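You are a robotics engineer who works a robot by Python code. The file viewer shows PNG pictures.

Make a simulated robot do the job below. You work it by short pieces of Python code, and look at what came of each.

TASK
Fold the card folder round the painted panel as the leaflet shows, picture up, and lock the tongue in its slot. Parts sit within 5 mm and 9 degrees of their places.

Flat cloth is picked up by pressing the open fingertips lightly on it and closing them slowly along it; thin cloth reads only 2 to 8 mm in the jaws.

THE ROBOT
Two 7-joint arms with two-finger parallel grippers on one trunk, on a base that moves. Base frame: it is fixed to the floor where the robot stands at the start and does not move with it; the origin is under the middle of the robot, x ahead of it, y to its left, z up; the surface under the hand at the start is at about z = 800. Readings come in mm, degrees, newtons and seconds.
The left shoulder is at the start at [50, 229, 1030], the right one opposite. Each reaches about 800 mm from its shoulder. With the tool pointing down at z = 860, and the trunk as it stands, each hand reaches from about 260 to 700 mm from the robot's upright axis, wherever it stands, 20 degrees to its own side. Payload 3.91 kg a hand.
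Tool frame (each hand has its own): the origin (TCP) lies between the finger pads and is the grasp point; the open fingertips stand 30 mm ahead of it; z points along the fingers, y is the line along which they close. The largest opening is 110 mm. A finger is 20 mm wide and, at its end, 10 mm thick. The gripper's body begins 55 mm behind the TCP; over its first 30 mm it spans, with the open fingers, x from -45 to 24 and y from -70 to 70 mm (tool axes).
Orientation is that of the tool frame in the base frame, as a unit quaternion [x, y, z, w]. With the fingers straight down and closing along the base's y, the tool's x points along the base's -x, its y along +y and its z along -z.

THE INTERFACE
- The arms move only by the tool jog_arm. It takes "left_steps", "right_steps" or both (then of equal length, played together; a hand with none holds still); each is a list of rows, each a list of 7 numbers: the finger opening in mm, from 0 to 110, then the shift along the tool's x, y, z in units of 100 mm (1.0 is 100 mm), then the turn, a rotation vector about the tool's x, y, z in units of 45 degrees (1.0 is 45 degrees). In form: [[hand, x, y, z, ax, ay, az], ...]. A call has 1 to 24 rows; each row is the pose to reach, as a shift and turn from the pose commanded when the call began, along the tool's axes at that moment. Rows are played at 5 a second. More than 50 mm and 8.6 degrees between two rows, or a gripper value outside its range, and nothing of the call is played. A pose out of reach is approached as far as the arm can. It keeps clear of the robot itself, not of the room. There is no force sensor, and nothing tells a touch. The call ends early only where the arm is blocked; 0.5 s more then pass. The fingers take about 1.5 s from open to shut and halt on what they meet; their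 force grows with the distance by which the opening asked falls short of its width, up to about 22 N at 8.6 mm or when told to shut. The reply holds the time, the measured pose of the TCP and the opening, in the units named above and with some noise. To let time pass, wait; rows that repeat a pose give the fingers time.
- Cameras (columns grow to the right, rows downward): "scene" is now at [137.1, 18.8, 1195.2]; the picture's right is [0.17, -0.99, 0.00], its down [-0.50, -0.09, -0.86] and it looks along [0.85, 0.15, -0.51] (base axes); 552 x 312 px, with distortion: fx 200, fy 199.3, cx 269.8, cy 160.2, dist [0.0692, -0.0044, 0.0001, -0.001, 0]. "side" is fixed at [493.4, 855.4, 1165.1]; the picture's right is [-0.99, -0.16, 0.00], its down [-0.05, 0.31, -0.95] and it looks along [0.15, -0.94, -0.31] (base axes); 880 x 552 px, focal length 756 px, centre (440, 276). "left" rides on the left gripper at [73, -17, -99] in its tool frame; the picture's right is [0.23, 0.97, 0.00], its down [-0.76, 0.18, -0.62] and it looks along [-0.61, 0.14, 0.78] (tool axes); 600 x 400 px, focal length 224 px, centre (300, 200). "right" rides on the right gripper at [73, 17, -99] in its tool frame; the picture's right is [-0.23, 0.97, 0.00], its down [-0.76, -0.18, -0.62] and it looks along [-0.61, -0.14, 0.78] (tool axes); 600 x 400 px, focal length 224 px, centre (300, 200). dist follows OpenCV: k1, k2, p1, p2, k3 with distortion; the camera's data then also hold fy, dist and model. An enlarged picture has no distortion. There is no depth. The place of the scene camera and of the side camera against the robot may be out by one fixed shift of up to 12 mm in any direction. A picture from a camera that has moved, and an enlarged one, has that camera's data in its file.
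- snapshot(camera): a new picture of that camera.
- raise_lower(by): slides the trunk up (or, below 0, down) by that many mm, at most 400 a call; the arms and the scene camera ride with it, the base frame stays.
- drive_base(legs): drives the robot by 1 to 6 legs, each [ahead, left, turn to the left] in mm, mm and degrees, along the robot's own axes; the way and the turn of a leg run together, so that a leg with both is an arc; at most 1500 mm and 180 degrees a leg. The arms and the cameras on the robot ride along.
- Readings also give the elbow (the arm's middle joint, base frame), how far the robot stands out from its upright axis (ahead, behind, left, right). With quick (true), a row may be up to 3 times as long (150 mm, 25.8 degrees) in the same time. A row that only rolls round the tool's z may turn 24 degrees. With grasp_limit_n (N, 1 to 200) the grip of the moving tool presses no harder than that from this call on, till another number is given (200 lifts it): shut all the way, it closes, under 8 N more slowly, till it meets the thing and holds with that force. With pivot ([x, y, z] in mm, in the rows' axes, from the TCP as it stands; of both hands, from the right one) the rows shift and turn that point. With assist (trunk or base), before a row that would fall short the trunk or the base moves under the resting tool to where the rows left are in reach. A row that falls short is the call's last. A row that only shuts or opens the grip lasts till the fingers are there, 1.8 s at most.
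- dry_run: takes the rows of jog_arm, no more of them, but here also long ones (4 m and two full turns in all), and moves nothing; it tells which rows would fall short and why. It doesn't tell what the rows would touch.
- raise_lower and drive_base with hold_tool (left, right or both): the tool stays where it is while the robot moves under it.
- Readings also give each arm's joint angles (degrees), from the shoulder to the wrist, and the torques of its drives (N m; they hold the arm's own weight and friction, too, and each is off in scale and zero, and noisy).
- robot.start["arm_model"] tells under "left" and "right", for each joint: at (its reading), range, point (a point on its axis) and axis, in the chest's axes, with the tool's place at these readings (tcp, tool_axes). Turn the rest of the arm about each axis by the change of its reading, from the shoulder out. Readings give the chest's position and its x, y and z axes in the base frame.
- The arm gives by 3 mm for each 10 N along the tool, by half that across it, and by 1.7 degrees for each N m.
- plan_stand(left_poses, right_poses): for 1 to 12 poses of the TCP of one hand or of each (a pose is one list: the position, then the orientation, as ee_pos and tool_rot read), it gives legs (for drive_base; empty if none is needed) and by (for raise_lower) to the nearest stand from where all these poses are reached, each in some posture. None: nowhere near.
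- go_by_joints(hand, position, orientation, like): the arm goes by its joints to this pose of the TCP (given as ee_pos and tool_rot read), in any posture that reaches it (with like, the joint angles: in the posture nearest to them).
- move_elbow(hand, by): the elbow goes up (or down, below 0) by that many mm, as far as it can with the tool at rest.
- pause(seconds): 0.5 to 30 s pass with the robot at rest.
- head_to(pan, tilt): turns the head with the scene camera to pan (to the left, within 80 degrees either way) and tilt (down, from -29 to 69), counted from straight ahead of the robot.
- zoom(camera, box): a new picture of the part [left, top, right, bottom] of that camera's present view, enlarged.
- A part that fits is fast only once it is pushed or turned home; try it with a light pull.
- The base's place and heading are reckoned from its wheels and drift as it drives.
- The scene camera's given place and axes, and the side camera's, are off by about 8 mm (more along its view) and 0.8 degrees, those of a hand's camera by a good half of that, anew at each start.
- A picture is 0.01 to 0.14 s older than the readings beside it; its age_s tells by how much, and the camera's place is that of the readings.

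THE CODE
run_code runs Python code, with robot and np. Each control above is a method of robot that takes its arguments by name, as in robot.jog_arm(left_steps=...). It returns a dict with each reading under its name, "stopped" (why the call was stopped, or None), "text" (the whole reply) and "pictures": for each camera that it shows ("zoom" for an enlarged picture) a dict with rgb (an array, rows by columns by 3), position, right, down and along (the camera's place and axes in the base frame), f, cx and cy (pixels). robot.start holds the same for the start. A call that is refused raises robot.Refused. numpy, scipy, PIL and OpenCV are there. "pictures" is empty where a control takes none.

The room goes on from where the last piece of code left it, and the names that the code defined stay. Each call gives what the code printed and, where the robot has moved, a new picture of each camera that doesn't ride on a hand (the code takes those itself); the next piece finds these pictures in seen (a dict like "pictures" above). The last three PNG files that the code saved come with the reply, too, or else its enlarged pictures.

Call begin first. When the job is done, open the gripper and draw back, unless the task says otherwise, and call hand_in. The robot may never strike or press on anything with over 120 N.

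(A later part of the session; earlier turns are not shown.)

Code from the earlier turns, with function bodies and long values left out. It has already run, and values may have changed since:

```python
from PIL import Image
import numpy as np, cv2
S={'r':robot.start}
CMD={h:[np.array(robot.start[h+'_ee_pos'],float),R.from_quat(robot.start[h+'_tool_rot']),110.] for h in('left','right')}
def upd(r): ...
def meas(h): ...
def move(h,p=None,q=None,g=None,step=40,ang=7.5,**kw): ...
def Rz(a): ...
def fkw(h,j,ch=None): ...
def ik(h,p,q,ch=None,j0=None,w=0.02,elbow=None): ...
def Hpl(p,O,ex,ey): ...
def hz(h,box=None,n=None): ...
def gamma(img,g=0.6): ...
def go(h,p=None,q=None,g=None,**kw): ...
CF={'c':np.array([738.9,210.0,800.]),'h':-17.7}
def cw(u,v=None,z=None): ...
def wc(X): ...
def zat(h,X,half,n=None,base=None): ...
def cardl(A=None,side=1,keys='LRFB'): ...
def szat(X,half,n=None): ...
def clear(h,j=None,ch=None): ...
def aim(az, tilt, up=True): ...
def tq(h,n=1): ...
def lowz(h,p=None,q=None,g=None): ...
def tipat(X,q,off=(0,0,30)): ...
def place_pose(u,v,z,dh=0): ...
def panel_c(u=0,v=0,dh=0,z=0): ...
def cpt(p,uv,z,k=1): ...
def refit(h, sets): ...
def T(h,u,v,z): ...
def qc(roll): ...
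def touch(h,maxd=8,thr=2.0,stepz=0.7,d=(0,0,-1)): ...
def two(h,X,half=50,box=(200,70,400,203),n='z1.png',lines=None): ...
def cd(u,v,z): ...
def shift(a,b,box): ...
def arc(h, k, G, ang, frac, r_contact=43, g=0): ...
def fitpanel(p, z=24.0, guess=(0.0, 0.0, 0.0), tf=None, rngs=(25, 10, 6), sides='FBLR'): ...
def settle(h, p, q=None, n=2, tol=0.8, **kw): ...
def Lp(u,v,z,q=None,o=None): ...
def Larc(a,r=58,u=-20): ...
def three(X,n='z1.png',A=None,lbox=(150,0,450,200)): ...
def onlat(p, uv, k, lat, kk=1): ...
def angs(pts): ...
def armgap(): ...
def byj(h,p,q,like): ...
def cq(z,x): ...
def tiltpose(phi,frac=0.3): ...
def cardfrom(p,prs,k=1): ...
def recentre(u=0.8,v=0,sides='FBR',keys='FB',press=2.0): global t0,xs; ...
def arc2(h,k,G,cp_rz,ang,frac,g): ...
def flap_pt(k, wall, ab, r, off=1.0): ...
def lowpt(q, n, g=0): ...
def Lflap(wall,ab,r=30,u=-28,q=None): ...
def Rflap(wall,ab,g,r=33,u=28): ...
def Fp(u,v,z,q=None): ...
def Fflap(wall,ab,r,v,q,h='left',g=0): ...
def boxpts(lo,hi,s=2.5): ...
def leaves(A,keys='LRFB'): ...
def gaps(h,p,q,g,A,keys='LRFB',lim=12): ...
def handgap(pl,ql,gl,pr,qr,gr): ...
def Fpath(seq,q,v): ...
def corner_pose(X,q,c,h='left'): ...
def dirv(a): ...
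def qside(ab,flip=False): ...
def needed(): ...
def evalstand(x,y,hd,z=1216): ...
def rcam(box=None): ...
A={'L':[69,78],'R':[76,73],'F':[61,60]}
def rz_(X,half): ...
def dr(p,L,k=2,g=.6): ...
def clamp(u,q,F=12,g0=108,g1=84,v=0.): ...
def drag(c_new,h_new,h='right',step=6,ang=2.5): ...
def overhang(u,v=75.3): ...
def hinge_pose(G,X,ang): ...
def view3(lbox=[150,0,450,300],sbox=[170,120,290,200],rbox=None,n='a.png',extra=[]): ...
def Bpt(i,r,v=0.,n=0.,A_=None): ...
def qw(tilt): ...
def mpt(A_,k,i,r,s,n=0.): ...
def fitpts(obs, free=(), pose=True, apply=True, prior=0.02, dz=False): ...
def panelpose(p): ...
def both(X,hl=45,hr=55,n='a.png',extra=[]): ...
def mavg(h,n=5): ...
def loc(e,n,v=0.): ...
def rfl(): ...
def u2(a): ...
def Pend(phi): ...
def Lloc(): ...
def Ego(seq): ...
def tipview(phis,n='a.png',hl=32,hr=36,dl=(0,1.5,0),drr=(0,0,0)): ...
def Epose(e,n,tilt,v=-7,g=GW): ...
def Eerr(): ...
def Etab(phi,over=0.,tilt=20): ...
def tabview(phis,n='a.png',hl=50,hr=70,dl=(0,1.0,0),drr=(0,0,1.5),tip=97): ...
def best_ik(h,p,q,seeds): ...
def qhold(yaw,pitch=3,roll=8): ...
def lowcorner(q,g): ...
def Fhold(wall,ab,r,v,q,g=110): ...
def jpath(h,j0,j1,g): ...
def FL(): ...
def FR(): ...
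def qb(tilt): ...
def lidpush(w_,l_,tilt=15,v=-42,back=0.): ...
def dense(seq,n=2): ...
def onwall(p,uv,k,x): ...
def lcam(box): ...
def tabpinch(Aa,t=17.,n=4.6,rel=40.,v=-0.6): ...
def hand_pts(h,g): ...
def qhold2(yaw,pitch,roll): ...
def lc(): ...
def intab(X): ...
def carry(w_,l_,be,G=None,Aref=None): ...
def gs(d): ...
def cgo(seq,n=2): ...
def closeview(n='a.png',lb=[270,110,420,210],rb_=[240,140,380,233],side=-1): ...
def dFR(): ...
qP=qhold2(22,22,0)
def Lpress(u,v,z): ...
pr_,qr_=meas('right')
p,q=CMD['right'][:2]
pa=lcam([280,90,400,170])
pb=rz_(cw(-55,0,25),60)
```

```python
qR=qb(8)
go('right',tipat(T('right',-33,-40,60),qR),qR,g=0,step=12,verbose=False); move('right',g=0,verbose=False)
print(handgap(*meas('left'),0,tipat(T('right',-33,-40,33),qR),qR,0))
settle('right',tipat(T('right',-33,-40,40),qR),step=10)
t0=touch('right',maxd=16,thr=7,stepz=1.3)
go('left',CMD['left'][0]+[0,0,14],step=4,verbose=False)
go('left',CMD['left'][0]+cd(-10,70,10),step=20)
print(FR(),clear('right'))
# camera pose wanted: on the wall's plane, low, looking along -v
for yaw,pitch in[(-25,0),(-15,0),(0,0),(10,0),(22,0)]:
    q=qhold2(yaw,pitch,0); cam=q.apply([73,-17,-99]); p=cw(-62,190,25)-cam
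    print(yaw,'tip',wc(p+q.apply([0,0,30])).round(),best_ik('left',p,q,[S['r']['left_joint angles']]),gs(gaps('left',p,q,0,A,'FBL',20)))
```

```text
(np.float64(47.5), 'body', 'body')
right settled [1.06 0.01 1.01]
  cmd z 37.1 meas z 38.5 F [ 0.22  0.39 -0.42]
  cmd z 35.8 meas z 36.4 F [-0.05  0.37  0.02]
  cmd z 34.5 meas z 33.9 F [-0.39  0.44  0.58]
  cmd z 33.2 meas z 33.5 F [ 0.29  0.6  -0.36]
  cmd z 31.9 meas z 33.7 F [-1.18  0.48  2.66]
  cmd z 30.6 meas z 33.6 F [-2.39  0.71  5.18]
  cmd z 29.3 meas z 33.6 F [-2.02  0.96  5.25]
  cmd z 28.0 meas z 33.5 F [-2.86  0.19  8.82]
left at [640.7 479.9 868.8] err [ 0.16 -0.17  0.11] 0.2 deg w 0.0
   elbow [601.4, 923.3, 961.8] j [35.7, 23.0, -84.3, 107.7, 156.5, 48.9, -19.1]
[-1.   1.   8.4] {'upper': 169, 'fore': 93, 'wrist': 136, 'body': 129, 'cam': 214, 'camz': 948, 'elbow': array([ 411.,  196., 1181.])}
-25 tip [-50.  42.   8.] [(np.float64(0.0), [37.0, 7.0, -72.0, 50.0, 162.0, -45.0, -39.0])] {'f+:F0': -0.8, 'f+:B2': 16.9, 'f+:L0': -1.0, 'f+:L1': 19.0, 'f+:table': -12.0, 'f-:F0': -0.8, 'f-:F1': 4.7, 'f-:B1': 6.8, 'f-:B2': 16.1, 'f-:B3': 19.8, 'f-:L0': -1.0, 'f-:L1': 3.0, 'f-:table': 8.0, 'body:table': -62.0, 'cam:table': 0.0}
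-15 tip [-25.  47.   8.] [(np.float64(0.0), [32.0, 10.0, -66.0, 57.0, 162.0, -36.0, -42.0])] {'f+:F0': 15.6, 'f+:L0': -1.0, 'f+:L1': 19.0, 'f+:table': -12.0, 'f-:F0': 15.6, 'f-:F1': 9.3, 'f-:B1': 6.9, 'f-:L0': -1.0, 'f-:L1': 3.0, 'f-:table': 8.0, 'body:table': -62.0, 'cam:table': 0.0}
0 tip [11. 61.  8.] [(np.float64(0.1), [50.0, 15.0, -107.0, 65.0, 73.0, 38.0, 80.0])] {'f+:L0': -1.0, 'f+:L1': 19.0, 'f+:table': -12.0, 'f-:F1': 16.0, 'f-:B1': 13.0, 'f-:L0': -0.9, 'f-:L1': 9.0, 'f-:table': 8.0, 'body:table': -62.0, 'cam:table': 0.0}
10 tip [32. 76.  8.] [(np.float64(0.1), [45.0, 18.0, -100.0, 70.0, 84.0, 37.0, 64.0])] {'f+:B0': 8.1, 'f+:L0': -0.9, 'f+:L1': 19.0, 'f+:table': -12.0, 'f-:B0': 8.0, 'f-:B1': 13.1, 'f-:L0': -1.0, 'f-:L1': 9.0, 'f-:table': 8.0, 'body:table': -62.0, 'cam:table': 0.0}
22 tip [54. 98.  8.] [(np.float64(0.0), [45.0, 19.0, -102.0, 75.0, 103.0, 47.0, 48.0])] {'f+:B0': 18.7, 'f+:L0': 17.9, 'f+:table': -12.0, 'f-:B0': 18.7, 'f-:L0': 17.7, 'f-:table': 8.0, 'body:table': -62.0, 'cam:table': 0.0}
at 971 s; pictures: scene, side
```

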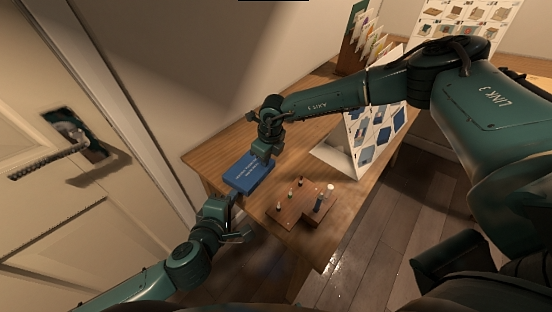

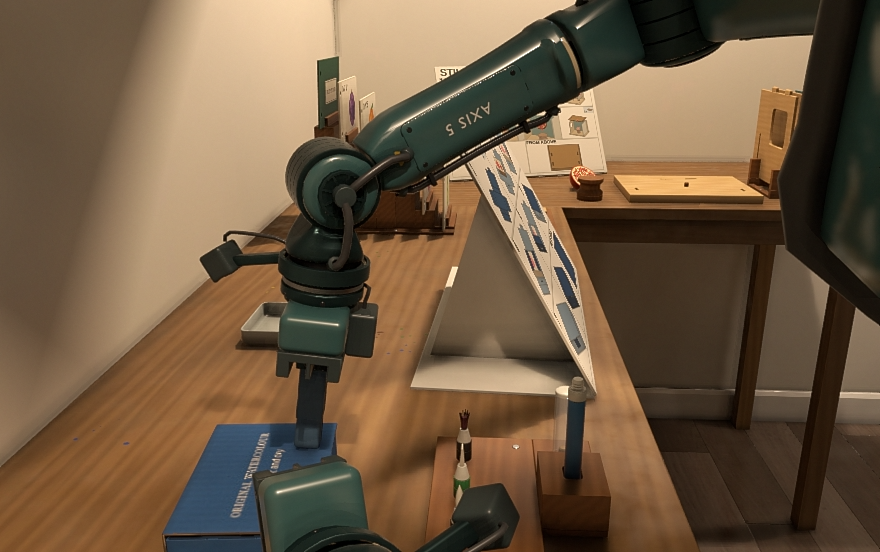

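```python
q=qhold2(8,0,0); p=cw(-60,228,42)-q.apply([73,-17,-99])
print(wc(p+q.apply([0,0,30])).round(),gs(gaps('left',p,q,0,A,'FBL',20)))
go('left',p,q,step=20)
pa=zat('left',cw(-54,18,18),22); Image.fromarray(dr(pa,[],2,.5)).save('a.png')
c=szat(cw(-54,18,15),30); Image.fromarray(dr(c,[],1.3,.5)).save('c.png')
```

```text
[ 30. 110.  25.] {'f+:table': 5.0, 'body:table': -45.0, 'cam:table': 17.0}
left at [710.6 501.7 824.7] err [-0.25  1.56  0.  ] 0.1 deg w 0.0
   elbow [442.3, 885.2, 888.6] j [3.1, 3.8, -25.5, 80.0, 112.0, -27.4, -19.3]
at 973 s; pictures: scene, side, a.png, c.png
```

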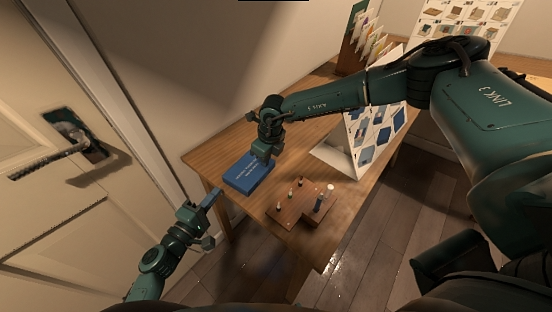

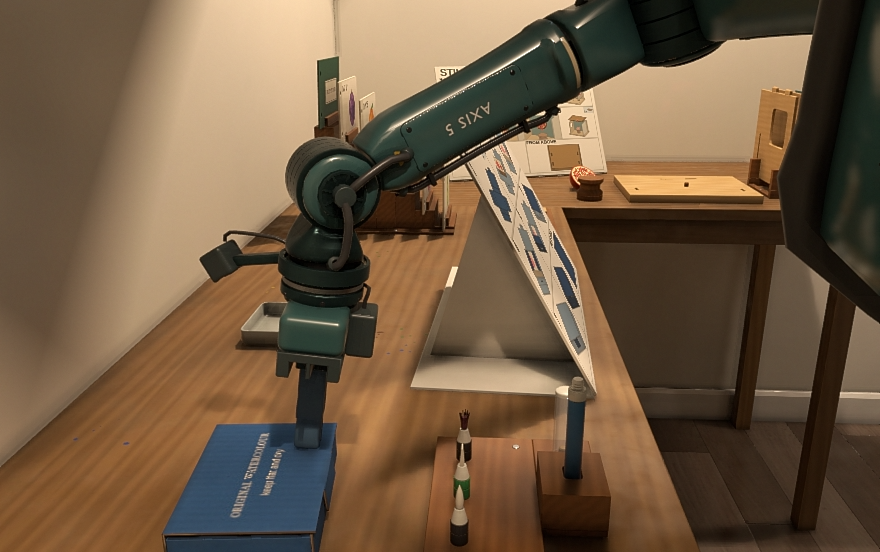

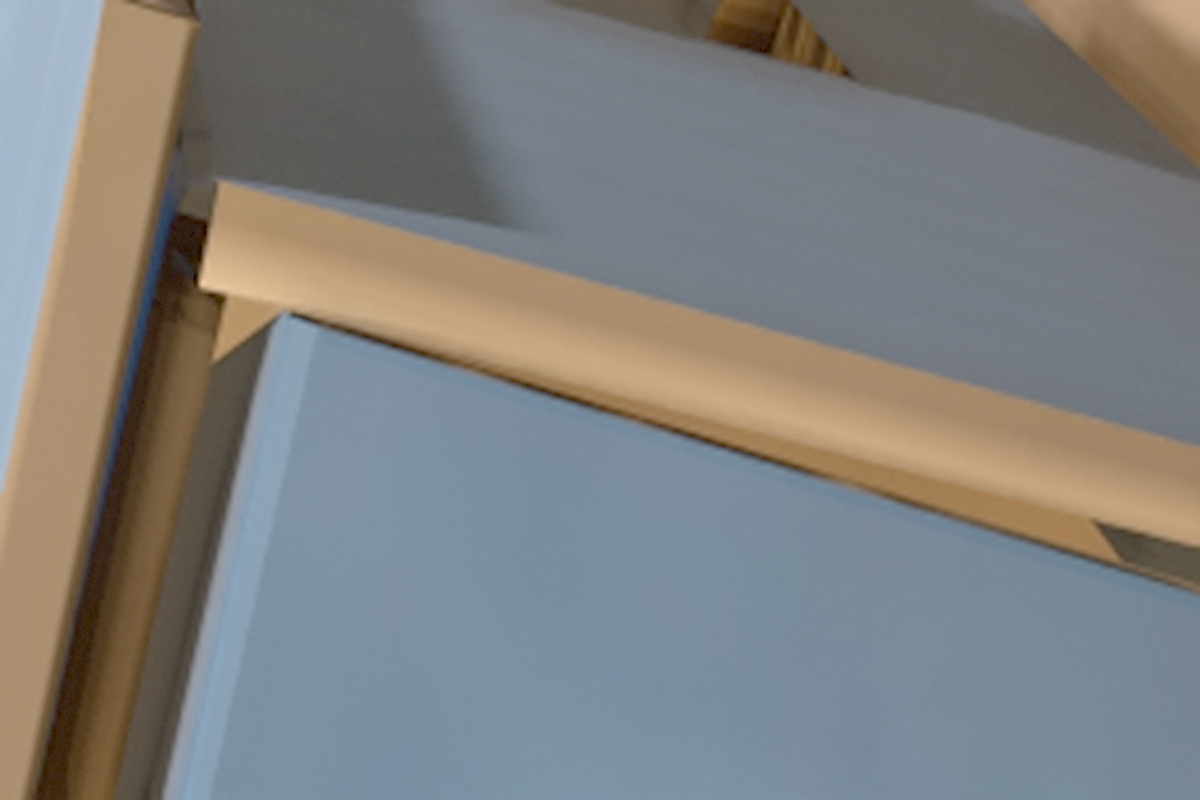

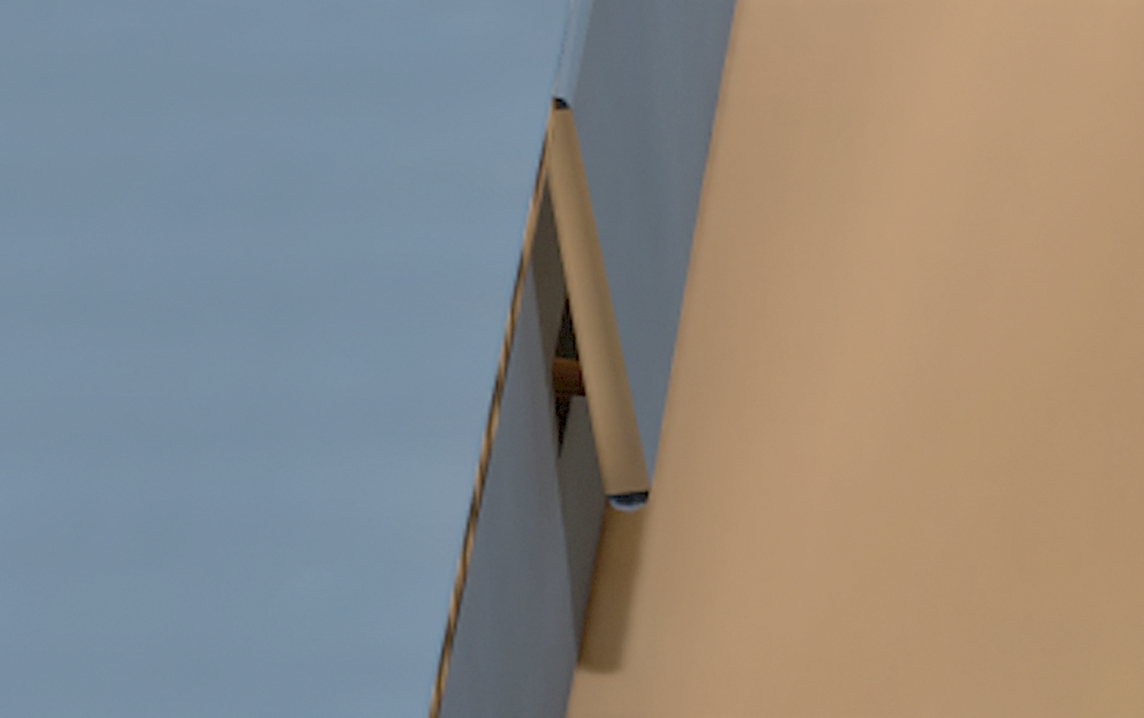

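```python
q=qhold2(-4,0,0); p=cw(-60,236,36)-q.apply([73,-17,-99])
print(wc(p+q.apply([0,0,30])).round(),gs(gaps('left',p,q,0,A,'FBL',20)))
go('left',p,q,step=20)
pa=zat('left',cw(-54,18,18),30)
def upright(p,X,half=20,s=0.04):
    # picture resampled on the plane v = const through X, u to the left, z up
    H=Hpl(p,X+cd(half,0,half),cd(-s,0,0),np.array([0,0,-s])); n=int(2*half/s)
    return cv2.warpPerspective(gamma(p['rgb'],.5),H,(n,n),flags=cv2.INTER_CUBIC|cv2.WARP_INVERSE_MAP)
Image.fromarray(upright(pa,cw(-54,22,18))).save('a.png')
```

```text
[  4. 102.  19.] {'f+:table': -1.0, 'f-:table': 19.0, 'body:table': -51.0, 'cam:table': 11.0}
left at [693.5 487.7 817.4] err [ 0.93 -0.8  -1.3 ] 0.1 deg w 0.0
   elbow [470.3, 883.0, 894.3] j [8.3, 5.7, -28.7, 74.5, 113.0, -37.8, -17.4]
at 974 s; pictures: scene, side, a.png
```

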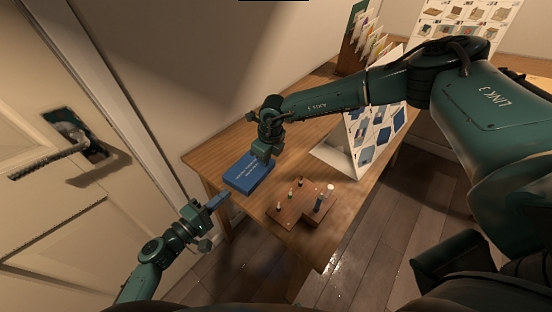

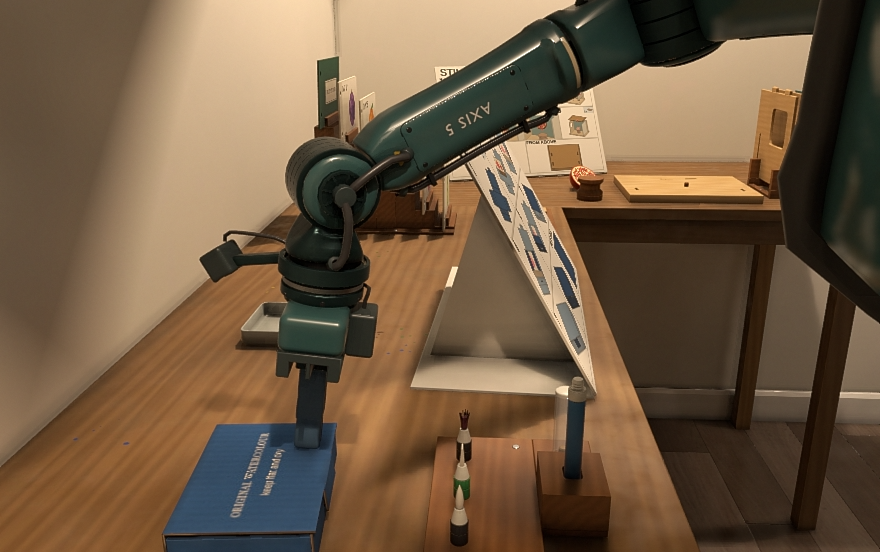

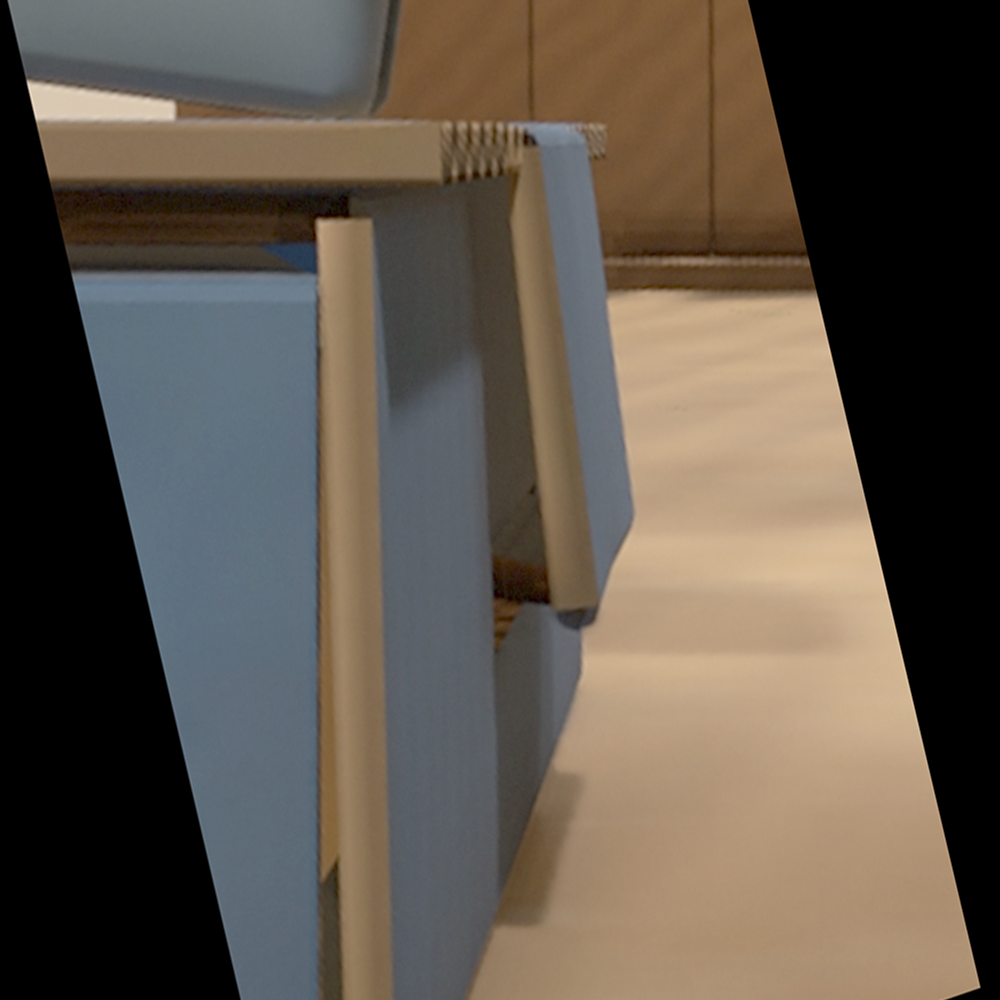

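```python
A['B']=[91,89.3,84,104]; view_p,view_q=CMD['left'][0].copy(),CMD['left'][1]
pr_,qr_=meas('right'); jl=S['r']['left_joint angles']
BR=[cw(-160,v_,50) for v_ in(-10,-50,-90)]
for yaw,tilt in[(30,65),(35,60),(25,62),(40,60)]:
    q=aim(CF['h']-90+yaw,tilt); C=np.array([[x,y,29.] for x in(-9,9) for y in(-9,9)]); c=C[(q.apply(C)@cd(1,0,0)).argmax()]
    p=cw(-56.5,2,20)-q.apply(c)
    print(yaw,tilt,c,wc(p+q.apply([0,0,30])).round(),gs(gaps('left',p,q,0,A,'FBL',12)),handgap(p,q,0,pr_,qr_,0),best_ik('left',p,q,[jl,[35,12,-85,95,150,45,70],[35,12,-85,95,-20,-45,-110]]))
```

```text
30 65 [ 9. -9. 29.] [-66.   0.  11.] {'f+:F0': 11.5, 'f+:B2': 7.2, 'f+:B3': 7.9, 'f+:table': 2.4, 'f-:F0': 2.8, 'f-:F1': 8.3, 'f-:B1': 7.1, 'f-:B2': -1.0, 'f-:B3': -0.5, 'f-:table': 2.4, 'body:table': 6.9} (np.float64(24.3), 'cam', 'body') [(np.float64(0.0), [12.0, -12.0, -55.0, 77.0, 142.0, 39.0, 47.0]), (np.float64(0.0), [31.0, -4.0, -80.0, 77.0, 150.0, 51.0, 72.0]), (np.float64(0.0), [33.0, -3.0, -82.0, 77.0, -28.0, -52.0, -106.0])]
35 60 [ 9. -9. 29.] [-66.  -0.  12.] {'f+:F0': 10.9, 'f+:B2': 6.6, 'f+:B3': 7.9, 'f+:table': 3.0, 'f-:F0': 2.7, 'f-:F1': 8.2, 'f-:B1': 7.5, 'f-:B2': -0.9, 'f-:B3': 0.1, 'f-:table': 3.0} (np.float64(13.1), 'cam', 'body') [(np.float64(0.0), [13.0, -15.0, -55.0, 76.0, 142.0, 47.0, 47.0]), (np.float64(0.0), [31.0, -7.0, -78.0, 76.0, 155.0, 58.0, 69.0]), (np.float64(0.0), [32.0, -7.0, -79.0, 76.0, -24.0, -58.0, -110.0])]
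25 62 [ 9. -9. 29.] [-66.   1.  12.] {'f+:F0': 11.9, 'f+:B2': 7.6, 'f+:B3': 8.3, 'f+:table': 2.8, 'f-:F0': 2.9, 'f-:F1': 7.8, 'f-:B1': 5.2, 'f-:B2': -1.0, 'f-:B3': -0.5, 'f-:table': 2.8} (np.float64(18.1), 'cam', 'body') [(np.float64(0.0), [8.0, -14.0, -47.0, 80.0, 155.0, 36.0, 25.0]), (np.float64(0.0), [30.0, -2.0, -75.0, 80.0, 158.0, 47.0, 60.0]), (np.float64(0.0), [36.0, -1.0, -82.0, 80.0, -20.0, -49.0, -112.0])]
40 60 [ 9. -9. 29.] [-66.  -1.  12.] {'f+:F0': 10.4, 'f+:B2': 6.1, 'f+:B3': 7.5, 'f+:table': 3.0, 'f-:F0': 2.7, 'f-:F1': 8.4, 'f-:B1': 7.8, 'f-:B2': -0.9, 'f-:B3': 0.3, 'f-:table': 3.0} (np.float64(13.7), 'cam', 'body') [(np.float64(0.0), [8.0, -21.0, -49.0, 73.0, 132.0, 47.0, 48.0]), (np.float64(0.0), [31.0, -10.0, -78.0, 73.0, 153.0, 62.0, 73.0]), (np.float64(0.0), [33.0, -10.0, -81.0, 73.0, -26.0, -63.0, -105.0])]
at 974 s; pictures: none, as the robot has not moved
```

```python
qT=aim(CF['h']-60,60); cT=np.array([9,-9,29.])
def Tpush(u,v=8,z=22.5): return cw(u,v,z)-qT.apply(cT)
print(gs(gaps('left',Tpush(-54.5),qT,0,A,'FBL',14)),handgap(Tpush(-54.5),qT,0,pr_,qr_,0))
go('left',view_p+cd(-50,60,90),qhold2(5,5,0),step=25)
ppre=Tpush(-75,110,90); j1,er,_=ik('left',ppre,qT,j0=[35,15,-85,100,148,50,72],w=0.03); print(j1.round(),er)
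jpath('left',np.array(S['r']['left_joint angles']),j1,0)
```

```text
{'f+:F0': 9.5, 'f+:F1': 11.5, 'f+:B1': 10.4, 'f+:B2': 5.4, 'f+:B3': 6.9, 'f+:table': 5.5, 'f-:F0': 0.8, 'f-:F1': 4.8, 'f-:B1': 3.8, 'f-:B2': -1.0, 'f-:B3': -0.3, 'f-:table': 5.5} (np.float64(17.1), 'cam', 'body')
left at [632.2 539.  910. ] err [0.06 1.02 1.3 ] 0.2 deg w 0.0
   elbow [428.6, 978.7, 901.2] j [-4.9, 19.9, -35.4, 114.3, 59.7, -19.2, 43.8]
[ 32.  12. -82. 113. 162.  73.  63.] 0.012265523021974704
  0.00 tcp [-45. 193. 110.] xmax 660 zmin 45 vmin 161 elbow [427. 979. 903.]
  0.17 tcp [-53. 165. 175.] xmax 659 zmin 81 vmin 132 elbow [453. 961. 901.]
  0.33 tcp [-50. 148. 213.] xmax 665 zmin 112 vmin 116 elbow [478. 942. 902.]
  0.50 tcp [-47. 133. 219.] xmax 670 zmin 135 vmin 101 elbow [503. 925. 907.]
  0.67 tcp [-53. 119. 195.] xmax 665 zmin 136 vmin 87 elbow [528. 907. 915.]
  0.83 tcp [-72. 115. 151.] xmax 647 zmin 116 vmin 82 elbow [552. 890. 926.]
  1.00 tcp [-98. 131.  97.] xmax 621 zmin 73 vmin 99 elbow [574. 874. 940.]
at 975 s; pictures: scene, side
```

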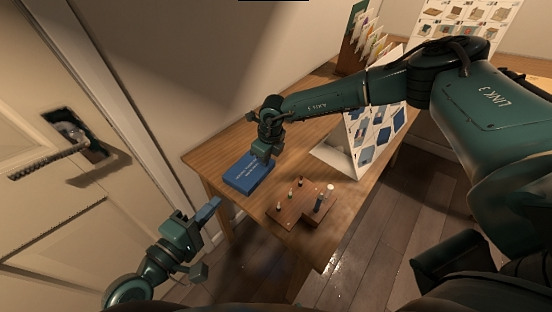

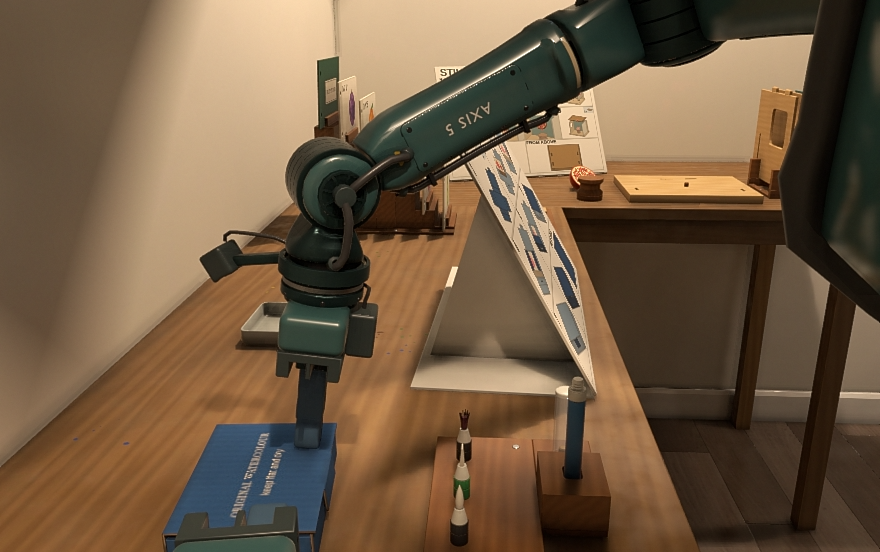

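```python
j1,er,_=ik('left',ppre,qT,j0=[32,12,-82,113,-18,-73,-117],w=0.03); print(j1.round(),er)
j0=np.array(S['r']['left_joint angles']); jpath('left',j0,j1,0)
H=np.vstack(list(hand_pts('left',0).values())); ok=True
for t in np.linspace(0,1,21):
    P,M,pts=fkw('left',j0+(j1-j0)*t); C=Rz(-CF['h']).apply(H@M.T+P-CF['c']); ok&=(C[:,1].min()>78)and(C[:,2].min()>25)
print('ok',ok)
if ok:
    byj('left',ppre,qT,j1)
    go('left',Tpush(-68,30,45),qT,step=20)
    settle('left',Tpush(-63),qT,step=8)
    print(gs(gaps('left',*meas('left'),0,A,'FBL',14)),handgap(*meas('left'),0,*meas('right'),0))
    pa=hz('left',[230,110,380,210]); Image.fromarray(dr(pa,cardl(A,side=-1,keys='FB'),2,.5)).save('a.png')
```

```text
[  32.   12.  -82.  113.  -18.  -73. -117.] 7.877158235324974e-05
  0.00 tcp [-45. 193. 110.] xmax 660 zmin 45 vmin 161 elbow [427. 979. 903.]
  0.17 tcp [-89. 165. 102.] xmax 649 zmin 46 vmin 132 elbow [452. 961. 901.]
  0.33 tcp [-119.  148.   89.] xmax 636 zmin 25 vmin 116 elbow [478. 942. 902.]
  0.50 tcp [-133.  139.   77.] xmax 622 zmin 24 vmin 106 elbow [503. 925. 907.]
  0.67 tcp [-130.  135.   71.] xmax 639 zmin 44 vmin 103 elbow [527. 907. 915.]
  0.83 tcp [-116.  132.   77.] xmax 644 zmin 48 vmin 101 elbow [551. 890. 925.]
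  1.00 tcp [-98. 131.  97.] xmax 621 zmin 73 vmin 99 elbow [574. 874. 939.]
ok False
at 975 s; pictures: none, as the robot has not moved
```

```python
import inspect
print(ppre, wc(ppre), j1)
print(CMD)
```

```text
[591.1  467.97 896.41] [-97.6  131.15  96.71] [  31.93   12.45  -82.14  113.23  -18.02  -72.69 -117.05]
{'left': [array([632.14, 537.98, 908.7 ]), Rotation.from_matrix(array([[-0.96, -0.02,  0.27],
                            [-0.27,  0.08, -0.96],
                            [-0.  , -1.  , -0.09]])), 0], 'right': [array([684.2 , 311.48, 857.69]), Rotation.from_matrix(array([[ 0.97,  0.19,  0.14],
                            [ 0.19, -0.98,  0.03],
                            [ 0.14,  0.  , -0.99]])), 0]}
at 975 s; pictures: none, as the robot has not moved
```

```python
j0=np.array(S['r']['left_joint angles'],float)
print(j0); jpath('left',j0,j1,0)
print('FR',FR())
byj('left',ppre,qT,j1)
print('FR',FR())
```

```text
[ -4.9  19.9 -35.4 114.3  59.7 -19.2  43.8]
  0.00 tcp [-45. 193. 110.] xmax 660 zmin 45 vmin 161 elbow [427. 979. 903.]
  0.17 tcp [-89. 165. 102.] xmax 649 zmin 46 vmin 132 elbow [452. 961. 901.]
  0.33 tcp [-119.  148.   89.] xmax 636 zmin 25 vmin 116 elbow [478. 942. 902.]
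  0.50 tcp [-133.  139.   77.] xmax 622 zmin 24 vmin 106 elbow [503. 925. 907.]
  0.67 tcp [-130.  135.   71.] xmax 639 zmin 44 vmin 103 elbow [527. 907. 915.]
  0.83 tcp [-116.  132.   77.] xmax 644 zmin 48 vmin 101 elbow [551. 890. 925.]
  1.00 tcp [-98. 131.  97.] xmax 621 zmin 73 vmin 99 elbow [574. 874. 939.]
FR [-0.3  1.   8.8]
[ 1.1  -0.07 -0.31] [32.5, 12.3, -82.7, 113.1, -18.1, -73.1, -116.6]
FR [-0.4  1.   8.7]
at 981 s; pictures: scene, side
```

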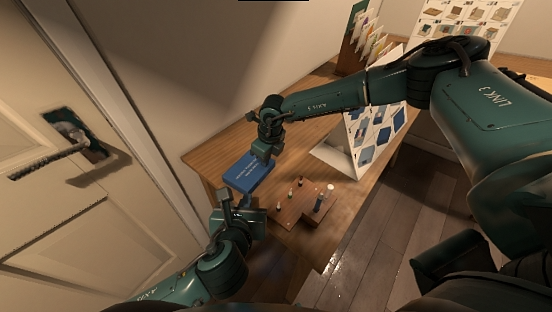

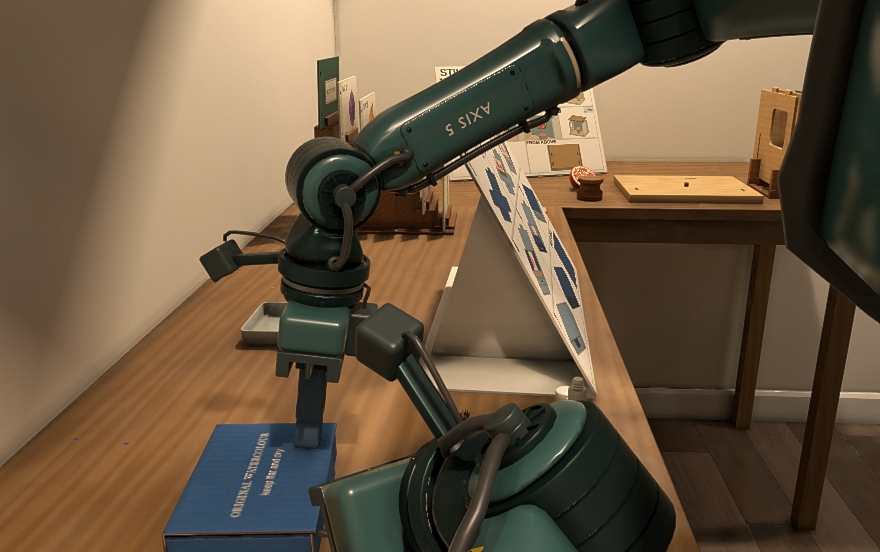

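```python
print('cT',cT, 'axes in card', Rz(-CF['h']).apply(qT.as_matrix().T).round(2))
for pp in [Tpush(-68,30,45),Tpush(-63)]:
    H=np.vstack(list(hand_pts('left',0).values())); X=qT.apply(H)+pp; C=Rz(-CF['h']).apply(X-CF['c'])
    print(wc(pp), 'zmin',C[:,2].min(),'umax',C[:,0].max(),'umin',C[:,0].min())
go('left',Tpush(-68,30,45),qT)
settle('left',Tpush(-64),qT)
print('FR',FR())
p=hz('left'); 
from PIL import Image
Image.fromarray(gamma(p['rgb'],.6)).save('l0.png')
z=zat('left',cw(-54,0,20),60); Image.fromarray(gamma(z['rgb'],.6)).save('l1.png')
```

```text
cT [ 9. -9. 29.] axes in card [[ 0.25 -0.43  0.87]
 [-0.87 -0.5   0.  ]
 [ 0.43 -0.75 -0.5 ]]
[-90.6   51.15  51.71] zmin 28.045517328095684 umax -47.54551732809569 umin -209.4348994809113
[-85.6   29.15  29.21] zmin 5.545517328095684 umax -42.54551732809571 umin -204.43489948091133
left at [612.9 393.1 850.1] err [-0.19  2.37 -1.31] 0.2 deg w 0.0
   elbow [564.5, 812.6, 946.2] j [34.5, 0.9, -82.6, 90.0, -18.9, -62.1, -112.7]
left settled [-0.03  1.18 -0.19]
FR [-0.3  0.8  8.6]
at 985 s; pictures: scene, side, l0.png, l1.png
```

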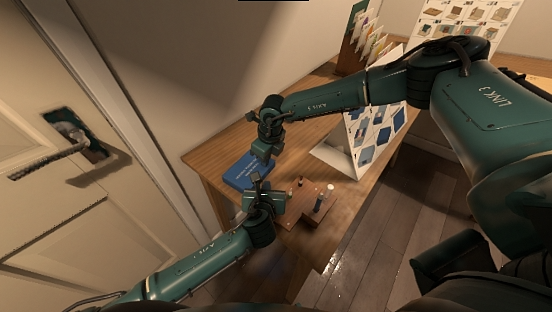

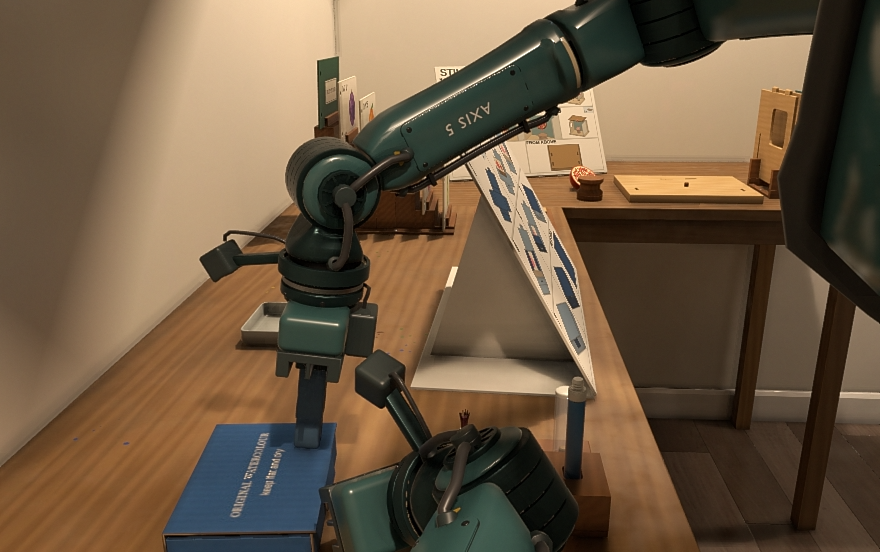

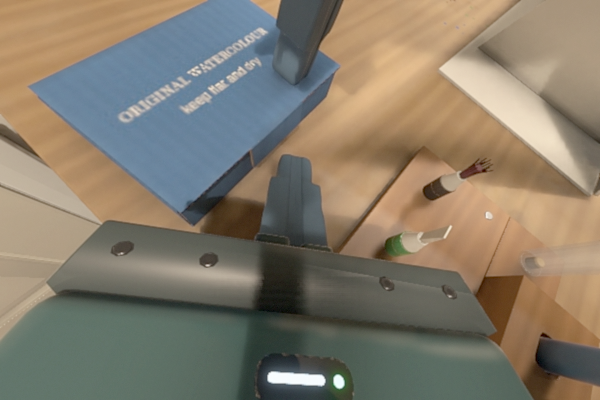

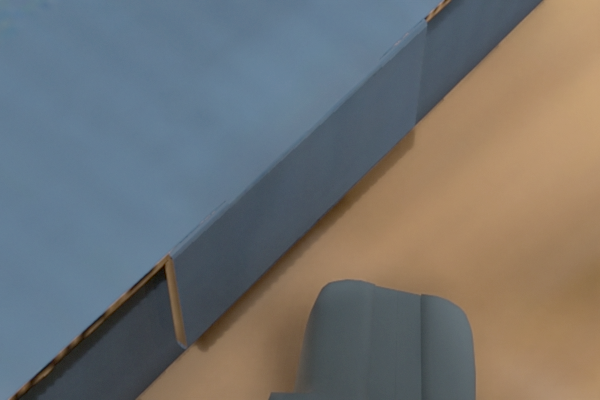

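```python
def boxgap(h,pp,q,g=0):
    out={}
    for k,H in hand_pts(h,g).items():
        C=Rz(-CF['h']).apply(q.apply(H)+pp-CF['c'])
        d=np.maximum(np.maximum(np.array([-55,-77,0])-C,C-np.array([54,77,34])),0)
        i=np.argmin(np.linalg.norm(d,axis=1)); out[k]=(round(float(np.linalg.norm(d[i])),1),C[i].round(0))
    return out
print(boxgap('left',Tpush(-54),qT))
tl0=tq('left',3)
for i in range(6):
    move('left',CMD['left'][0]+cd(1.2,0,0),verbose=False)
    tip=wc(meas('left')[0]+meas('left')[1].apply(cT))
    F=FL(); print(tip.round(1),F,FR())
    if F[0]<-3: break
z=zat('left',cw(-54,0,20),60); Image.fromarray(gamma(z['rgb'],.6)).save('l1.png')
```

```text
{'f+': (6.1, array([-61.,   2.,  23.])), 'f-': (0.0, array([-55.,  12.,  14.])), 'body': (26.2, array([-64.,  97.,  48.])), 'cam': (74.4, array([-60.,  85., 108.]))}
[-64.1   7.   22.6] [ 0.2 -0.3 -0.1] [-0.   0.7  8.4]
[-62.3   7.5  21.4] [0.  0.4 0.1] [-0.1  0.6  8.3]
[-61.9   7.5  22.1] [ 0.  -0.1 -0.1] [-0.1  0.3  8.2]
[-60.9   7.2  20.6] [-0.1  0.5  0.2] [-0.2  0.1  9. ]
[-59.    7.2  20.9] [-0.2  0.3  0.1] [0.  0.2 8.7]
[-57.9   8.5  21.3] [-0.1 -0.1 -0.1] [-0.1  0.6  8.6]
at 1001 s; pictures: scene, side, l1.png
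```

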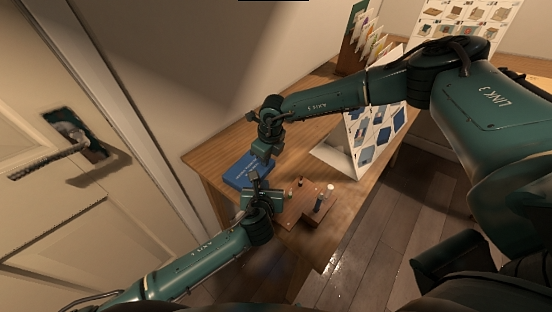

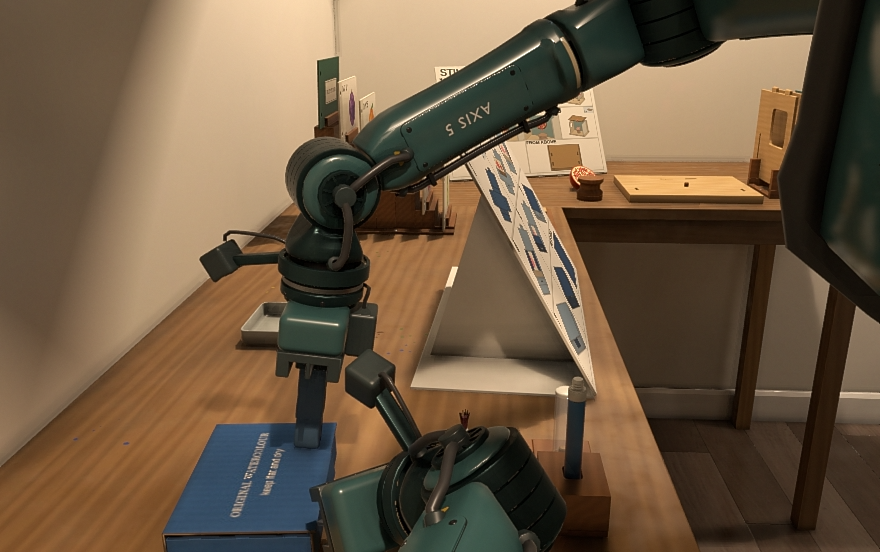

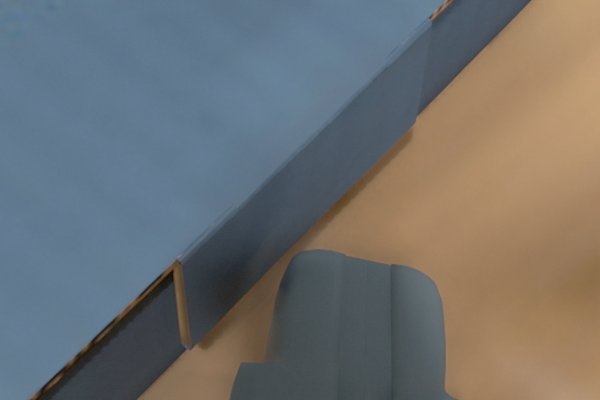

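```python
for i in range(7):
    move('left',CMD['left'][0]+cd(0.8,0,0),verbose=False)
    tip=wc(meas('left')[0]+meas('left')[1].apply(cT))
    F=FL(); print(tip.round(1),F,FR())
    if F[0]<-2.5: break
z=zat('left',cw(-54,0,20),60); Image.fromarray(gamma(z['rgb'],.6)).save('l1.png')
```

```text
[-57.6   7.   21.9] [-0.2  0.5  0.1] [-0.1  0.2  8.7]
[-57.3   6.8  21. ] [-0.  -0.1 -0. ] [-0.3  0.4  8.1]
[-56.3   7.4  23.1] [-0.1 -0.1 -0. ] [-0.2  0.2  8.5]
[-56.    6.9  23.5] [-0.1  0.3  0.1] [0.2 0.3 8. ]
[-54.6   6.7  20.9] [-1.  -0.2 -0.1] [0.1 0.2 8.4]
[-54.8   6.4  21.7] [-1.7 -1.  -0.4] [0.4 0.6 8.5]
[-54.5   6.5  21.6] [-2.3 -0.5 -0.9] [0.8 0.6 8.6]
at 1018 s; pictures: scene, side, l1.png
```

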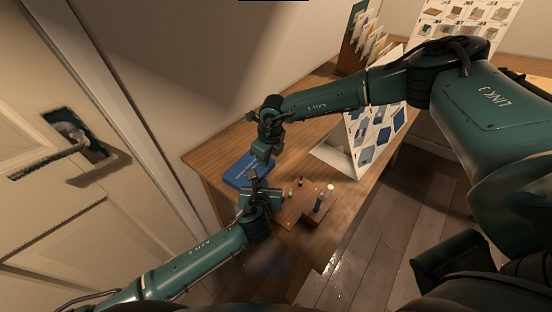

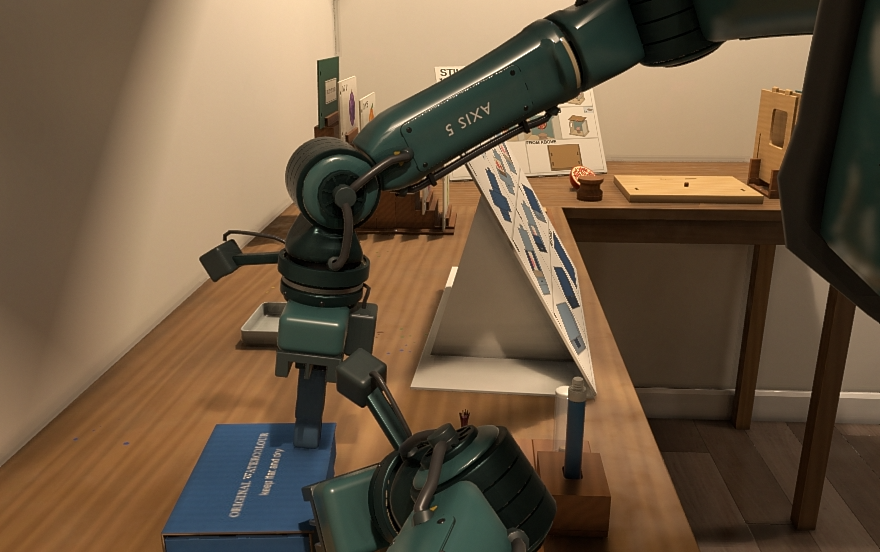

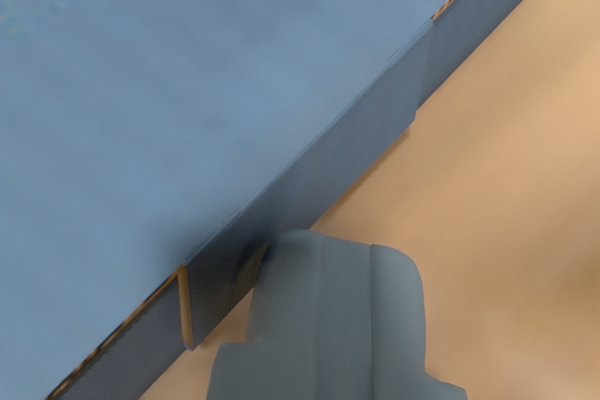

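```python
ims=[gamma(z['rgb'],.6)]
for i in range(4):
    move('left',CMD['left'][0]+cd(0.7,0,0),verbose=False)
    tip=wc(meas('left')[0]+meas('left')[1].apply(cT))
    F=FL(); print(tip.round(1),F,FR())
    if F[0]<-4.2: break
z=zat('left',cw(-54,0,20),60); ims.append(gamma(z['rgb'],.6)); Image.fromarray(np.hstack(ims)).save('l1.png')
z2=zat('left',cw(-54,25,22),25); Image.fromarray(gamma(z2['rgb'],.5)).save('l2.png')
```

```text
[-53.8   6.8  21.5] [-2.7 -0.1 -1.1] [1.4 0.5 8.4]
[-50.5   8.7  22.3] [-3.4  0.8 -1.1] [2.5 0.4 7.8]
[-50.4   8.7  22.3] [-3.3  0.9 -0.9] [ 2.7 -0.1  7.7]
[-50.7   8.1  22.6] [-4.   2.8 -0.4] [ 3.1 -0.1  7.4]
at 1028 s; pictures: scene, side, l1.png, l2.png
```

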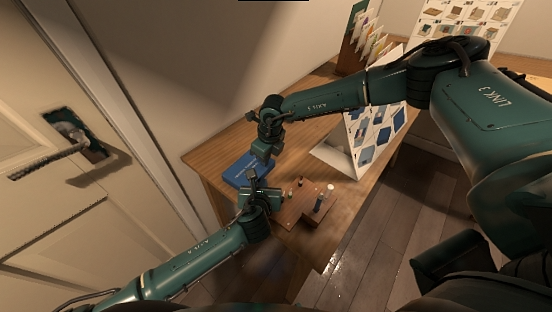

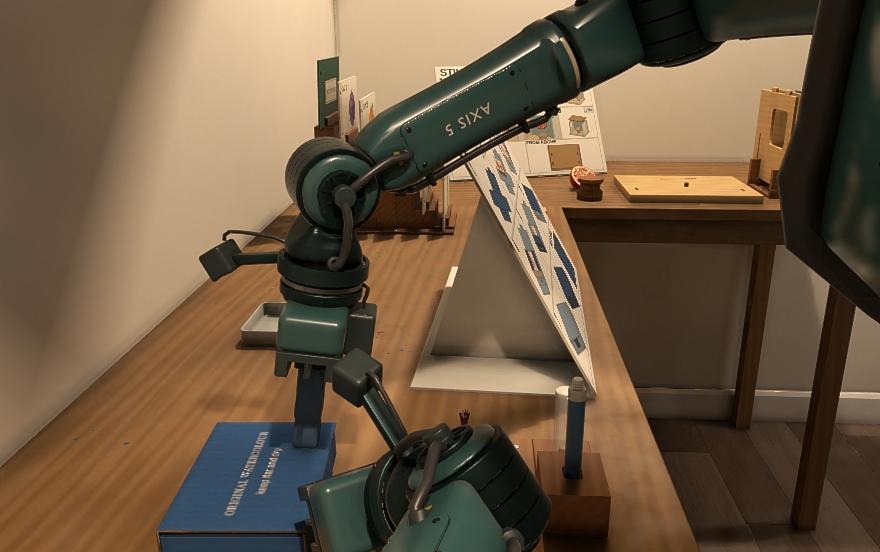

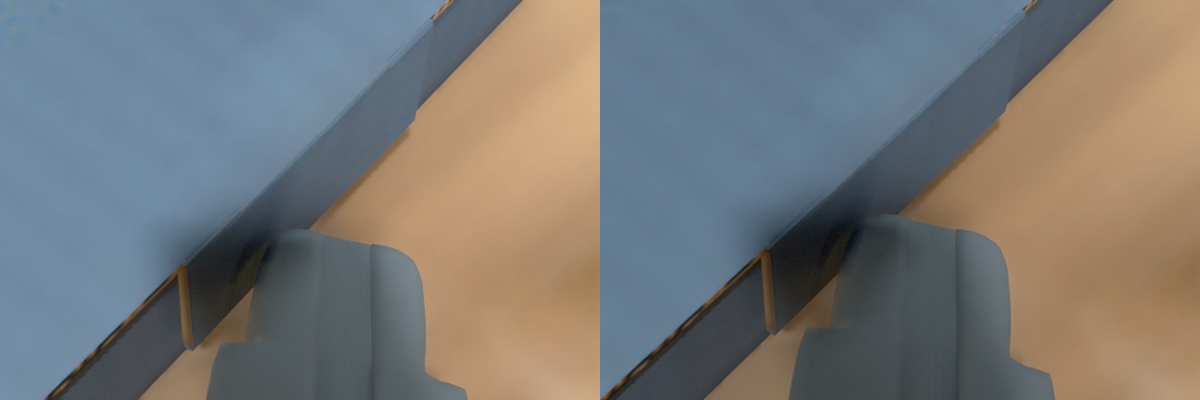

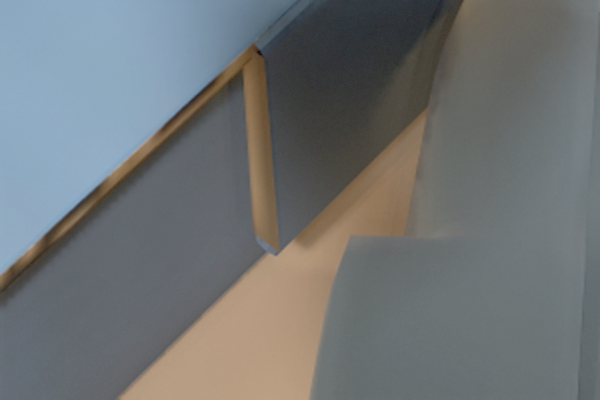

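```python
move('left',CMD['left'][0]+cd(-10,0,0),verbose=False)
print(FL(),FR())
z=zat('left',cw(-52,0,20),60); Image.fromarray(gamma(z['rgb'],.6)).save('l1.png')
z2=zat('left',cw(-52,25,22),25); Image.fromarray(gamma(z2['rgb'],.5)).save('l2.png')
go('left',Tpush(-68,30,45),qT)
go('left',ppre,qT)
print(FR())
print(view_p,wc(view_p))
j0=np.array(S['r']['left_joint angles'],float)
```

```text
[-0.1 -0.   0.1] [ 0.8 -0.   8.3]
left at [613.  392.5 850. ] err [-0.09  1.77 -1.41] 0.1 deg w 0.0
   elbow [564.5, 812.6, 944.6] j [34.8, 0.9, -82.7, 89.8, -18.5, -61.8, -112.7]
left at [591.8 466.4 897.6] err [ 0.7  -1.57  1.19] 0.2 deg w 0.0
   elbow [575.6, 873.5, 940.2] j [33.0, 12.4, -83.1, 113.1, -17.8, -73.0, -116.0]
[ 0.8 -0.   8. ]
[692.57 488.5  818.7 ] [  5.92 132.15  19.  ]
at 1033 s; pictures: scene, side, l1.png, l2.png
```

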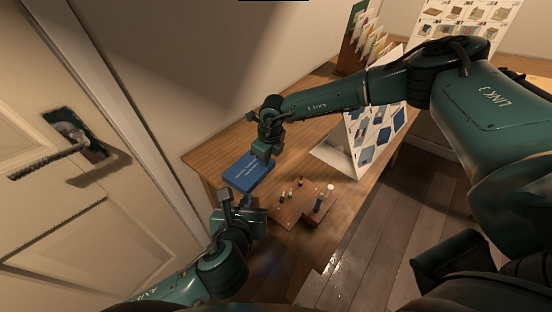

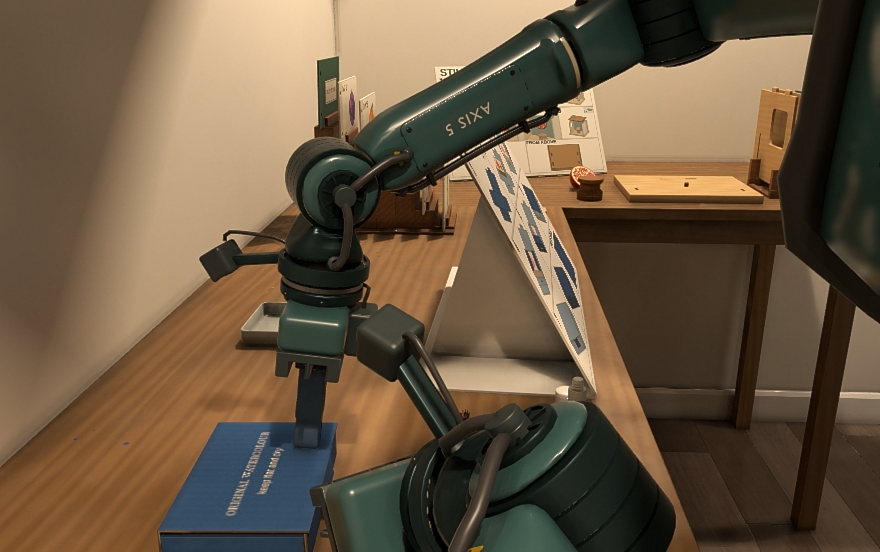

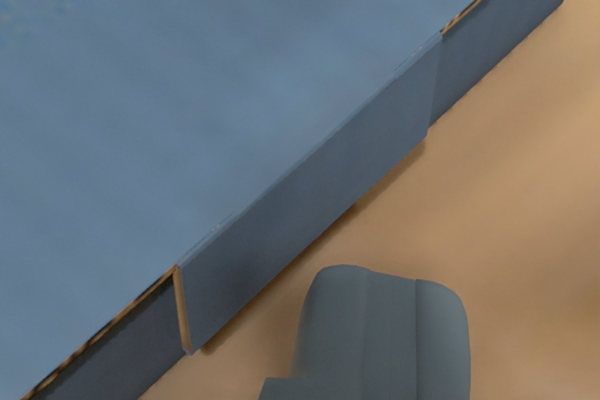

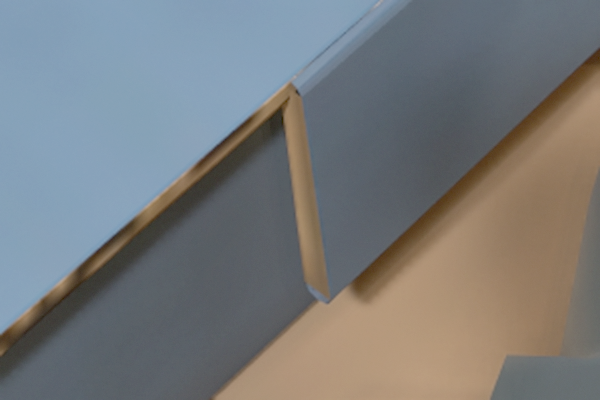

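```python
pw=cw(-45,193,110); qw_=qhold2(5,5,0); jw=np.array([-4.9,19.9,-35.4,114.3,59.7,-19.2,43.8])
byj('left',pw,qw_,jw)
print(Rz(-CF['h']).apply(view_q.as_matrix().T).round(2))
go('left',view_p+cd(0,30,30),view_q)
go('left',view_p+cd(0,4,0),view_q)
print(FR())
z=zat('left',cw(-52,18,18),30); U=upright(z,cw(-52,22,18)); Image.fromarray(U).save('l1.png')
z=zat('left',cw(0,75,18),110); Image.fromarray(gamma(z['rgb'],.5)).save('l2.png')
```

```text
[ 0.62 -0.74 -0.5 ] [-4.8, 20.1, -35.7, 114.3, 59.2, -18.7, 44.7]
[[-1.    0.07 -0.  ]
 [ 0.   -0.   -1.  ]
 [-0.07 -1.    0.  ]]
left at [684.4 518.  848.2] err [-2.51  0.04 -0.5 ] 0.3 deg w 0.0
   elbow [469.5, 928.0, 899.7] j [5.8, 13.9, -32.0, 86.3, 114.3, -33.4, -11.1]
left at [689.4 490.9 817.6] err [-2.42 -1.53 -1.1 ] 0.1 deg w 0.0
   elbow [470.0, 893.6, 896.5] j [7.9, 7.3, -30.4, 75.6, 115.6, -36.7, -18.6]
[-0.  -0.2  8.6]
at 1040 s; pictures: scene, side, l1.png, l2.png
```

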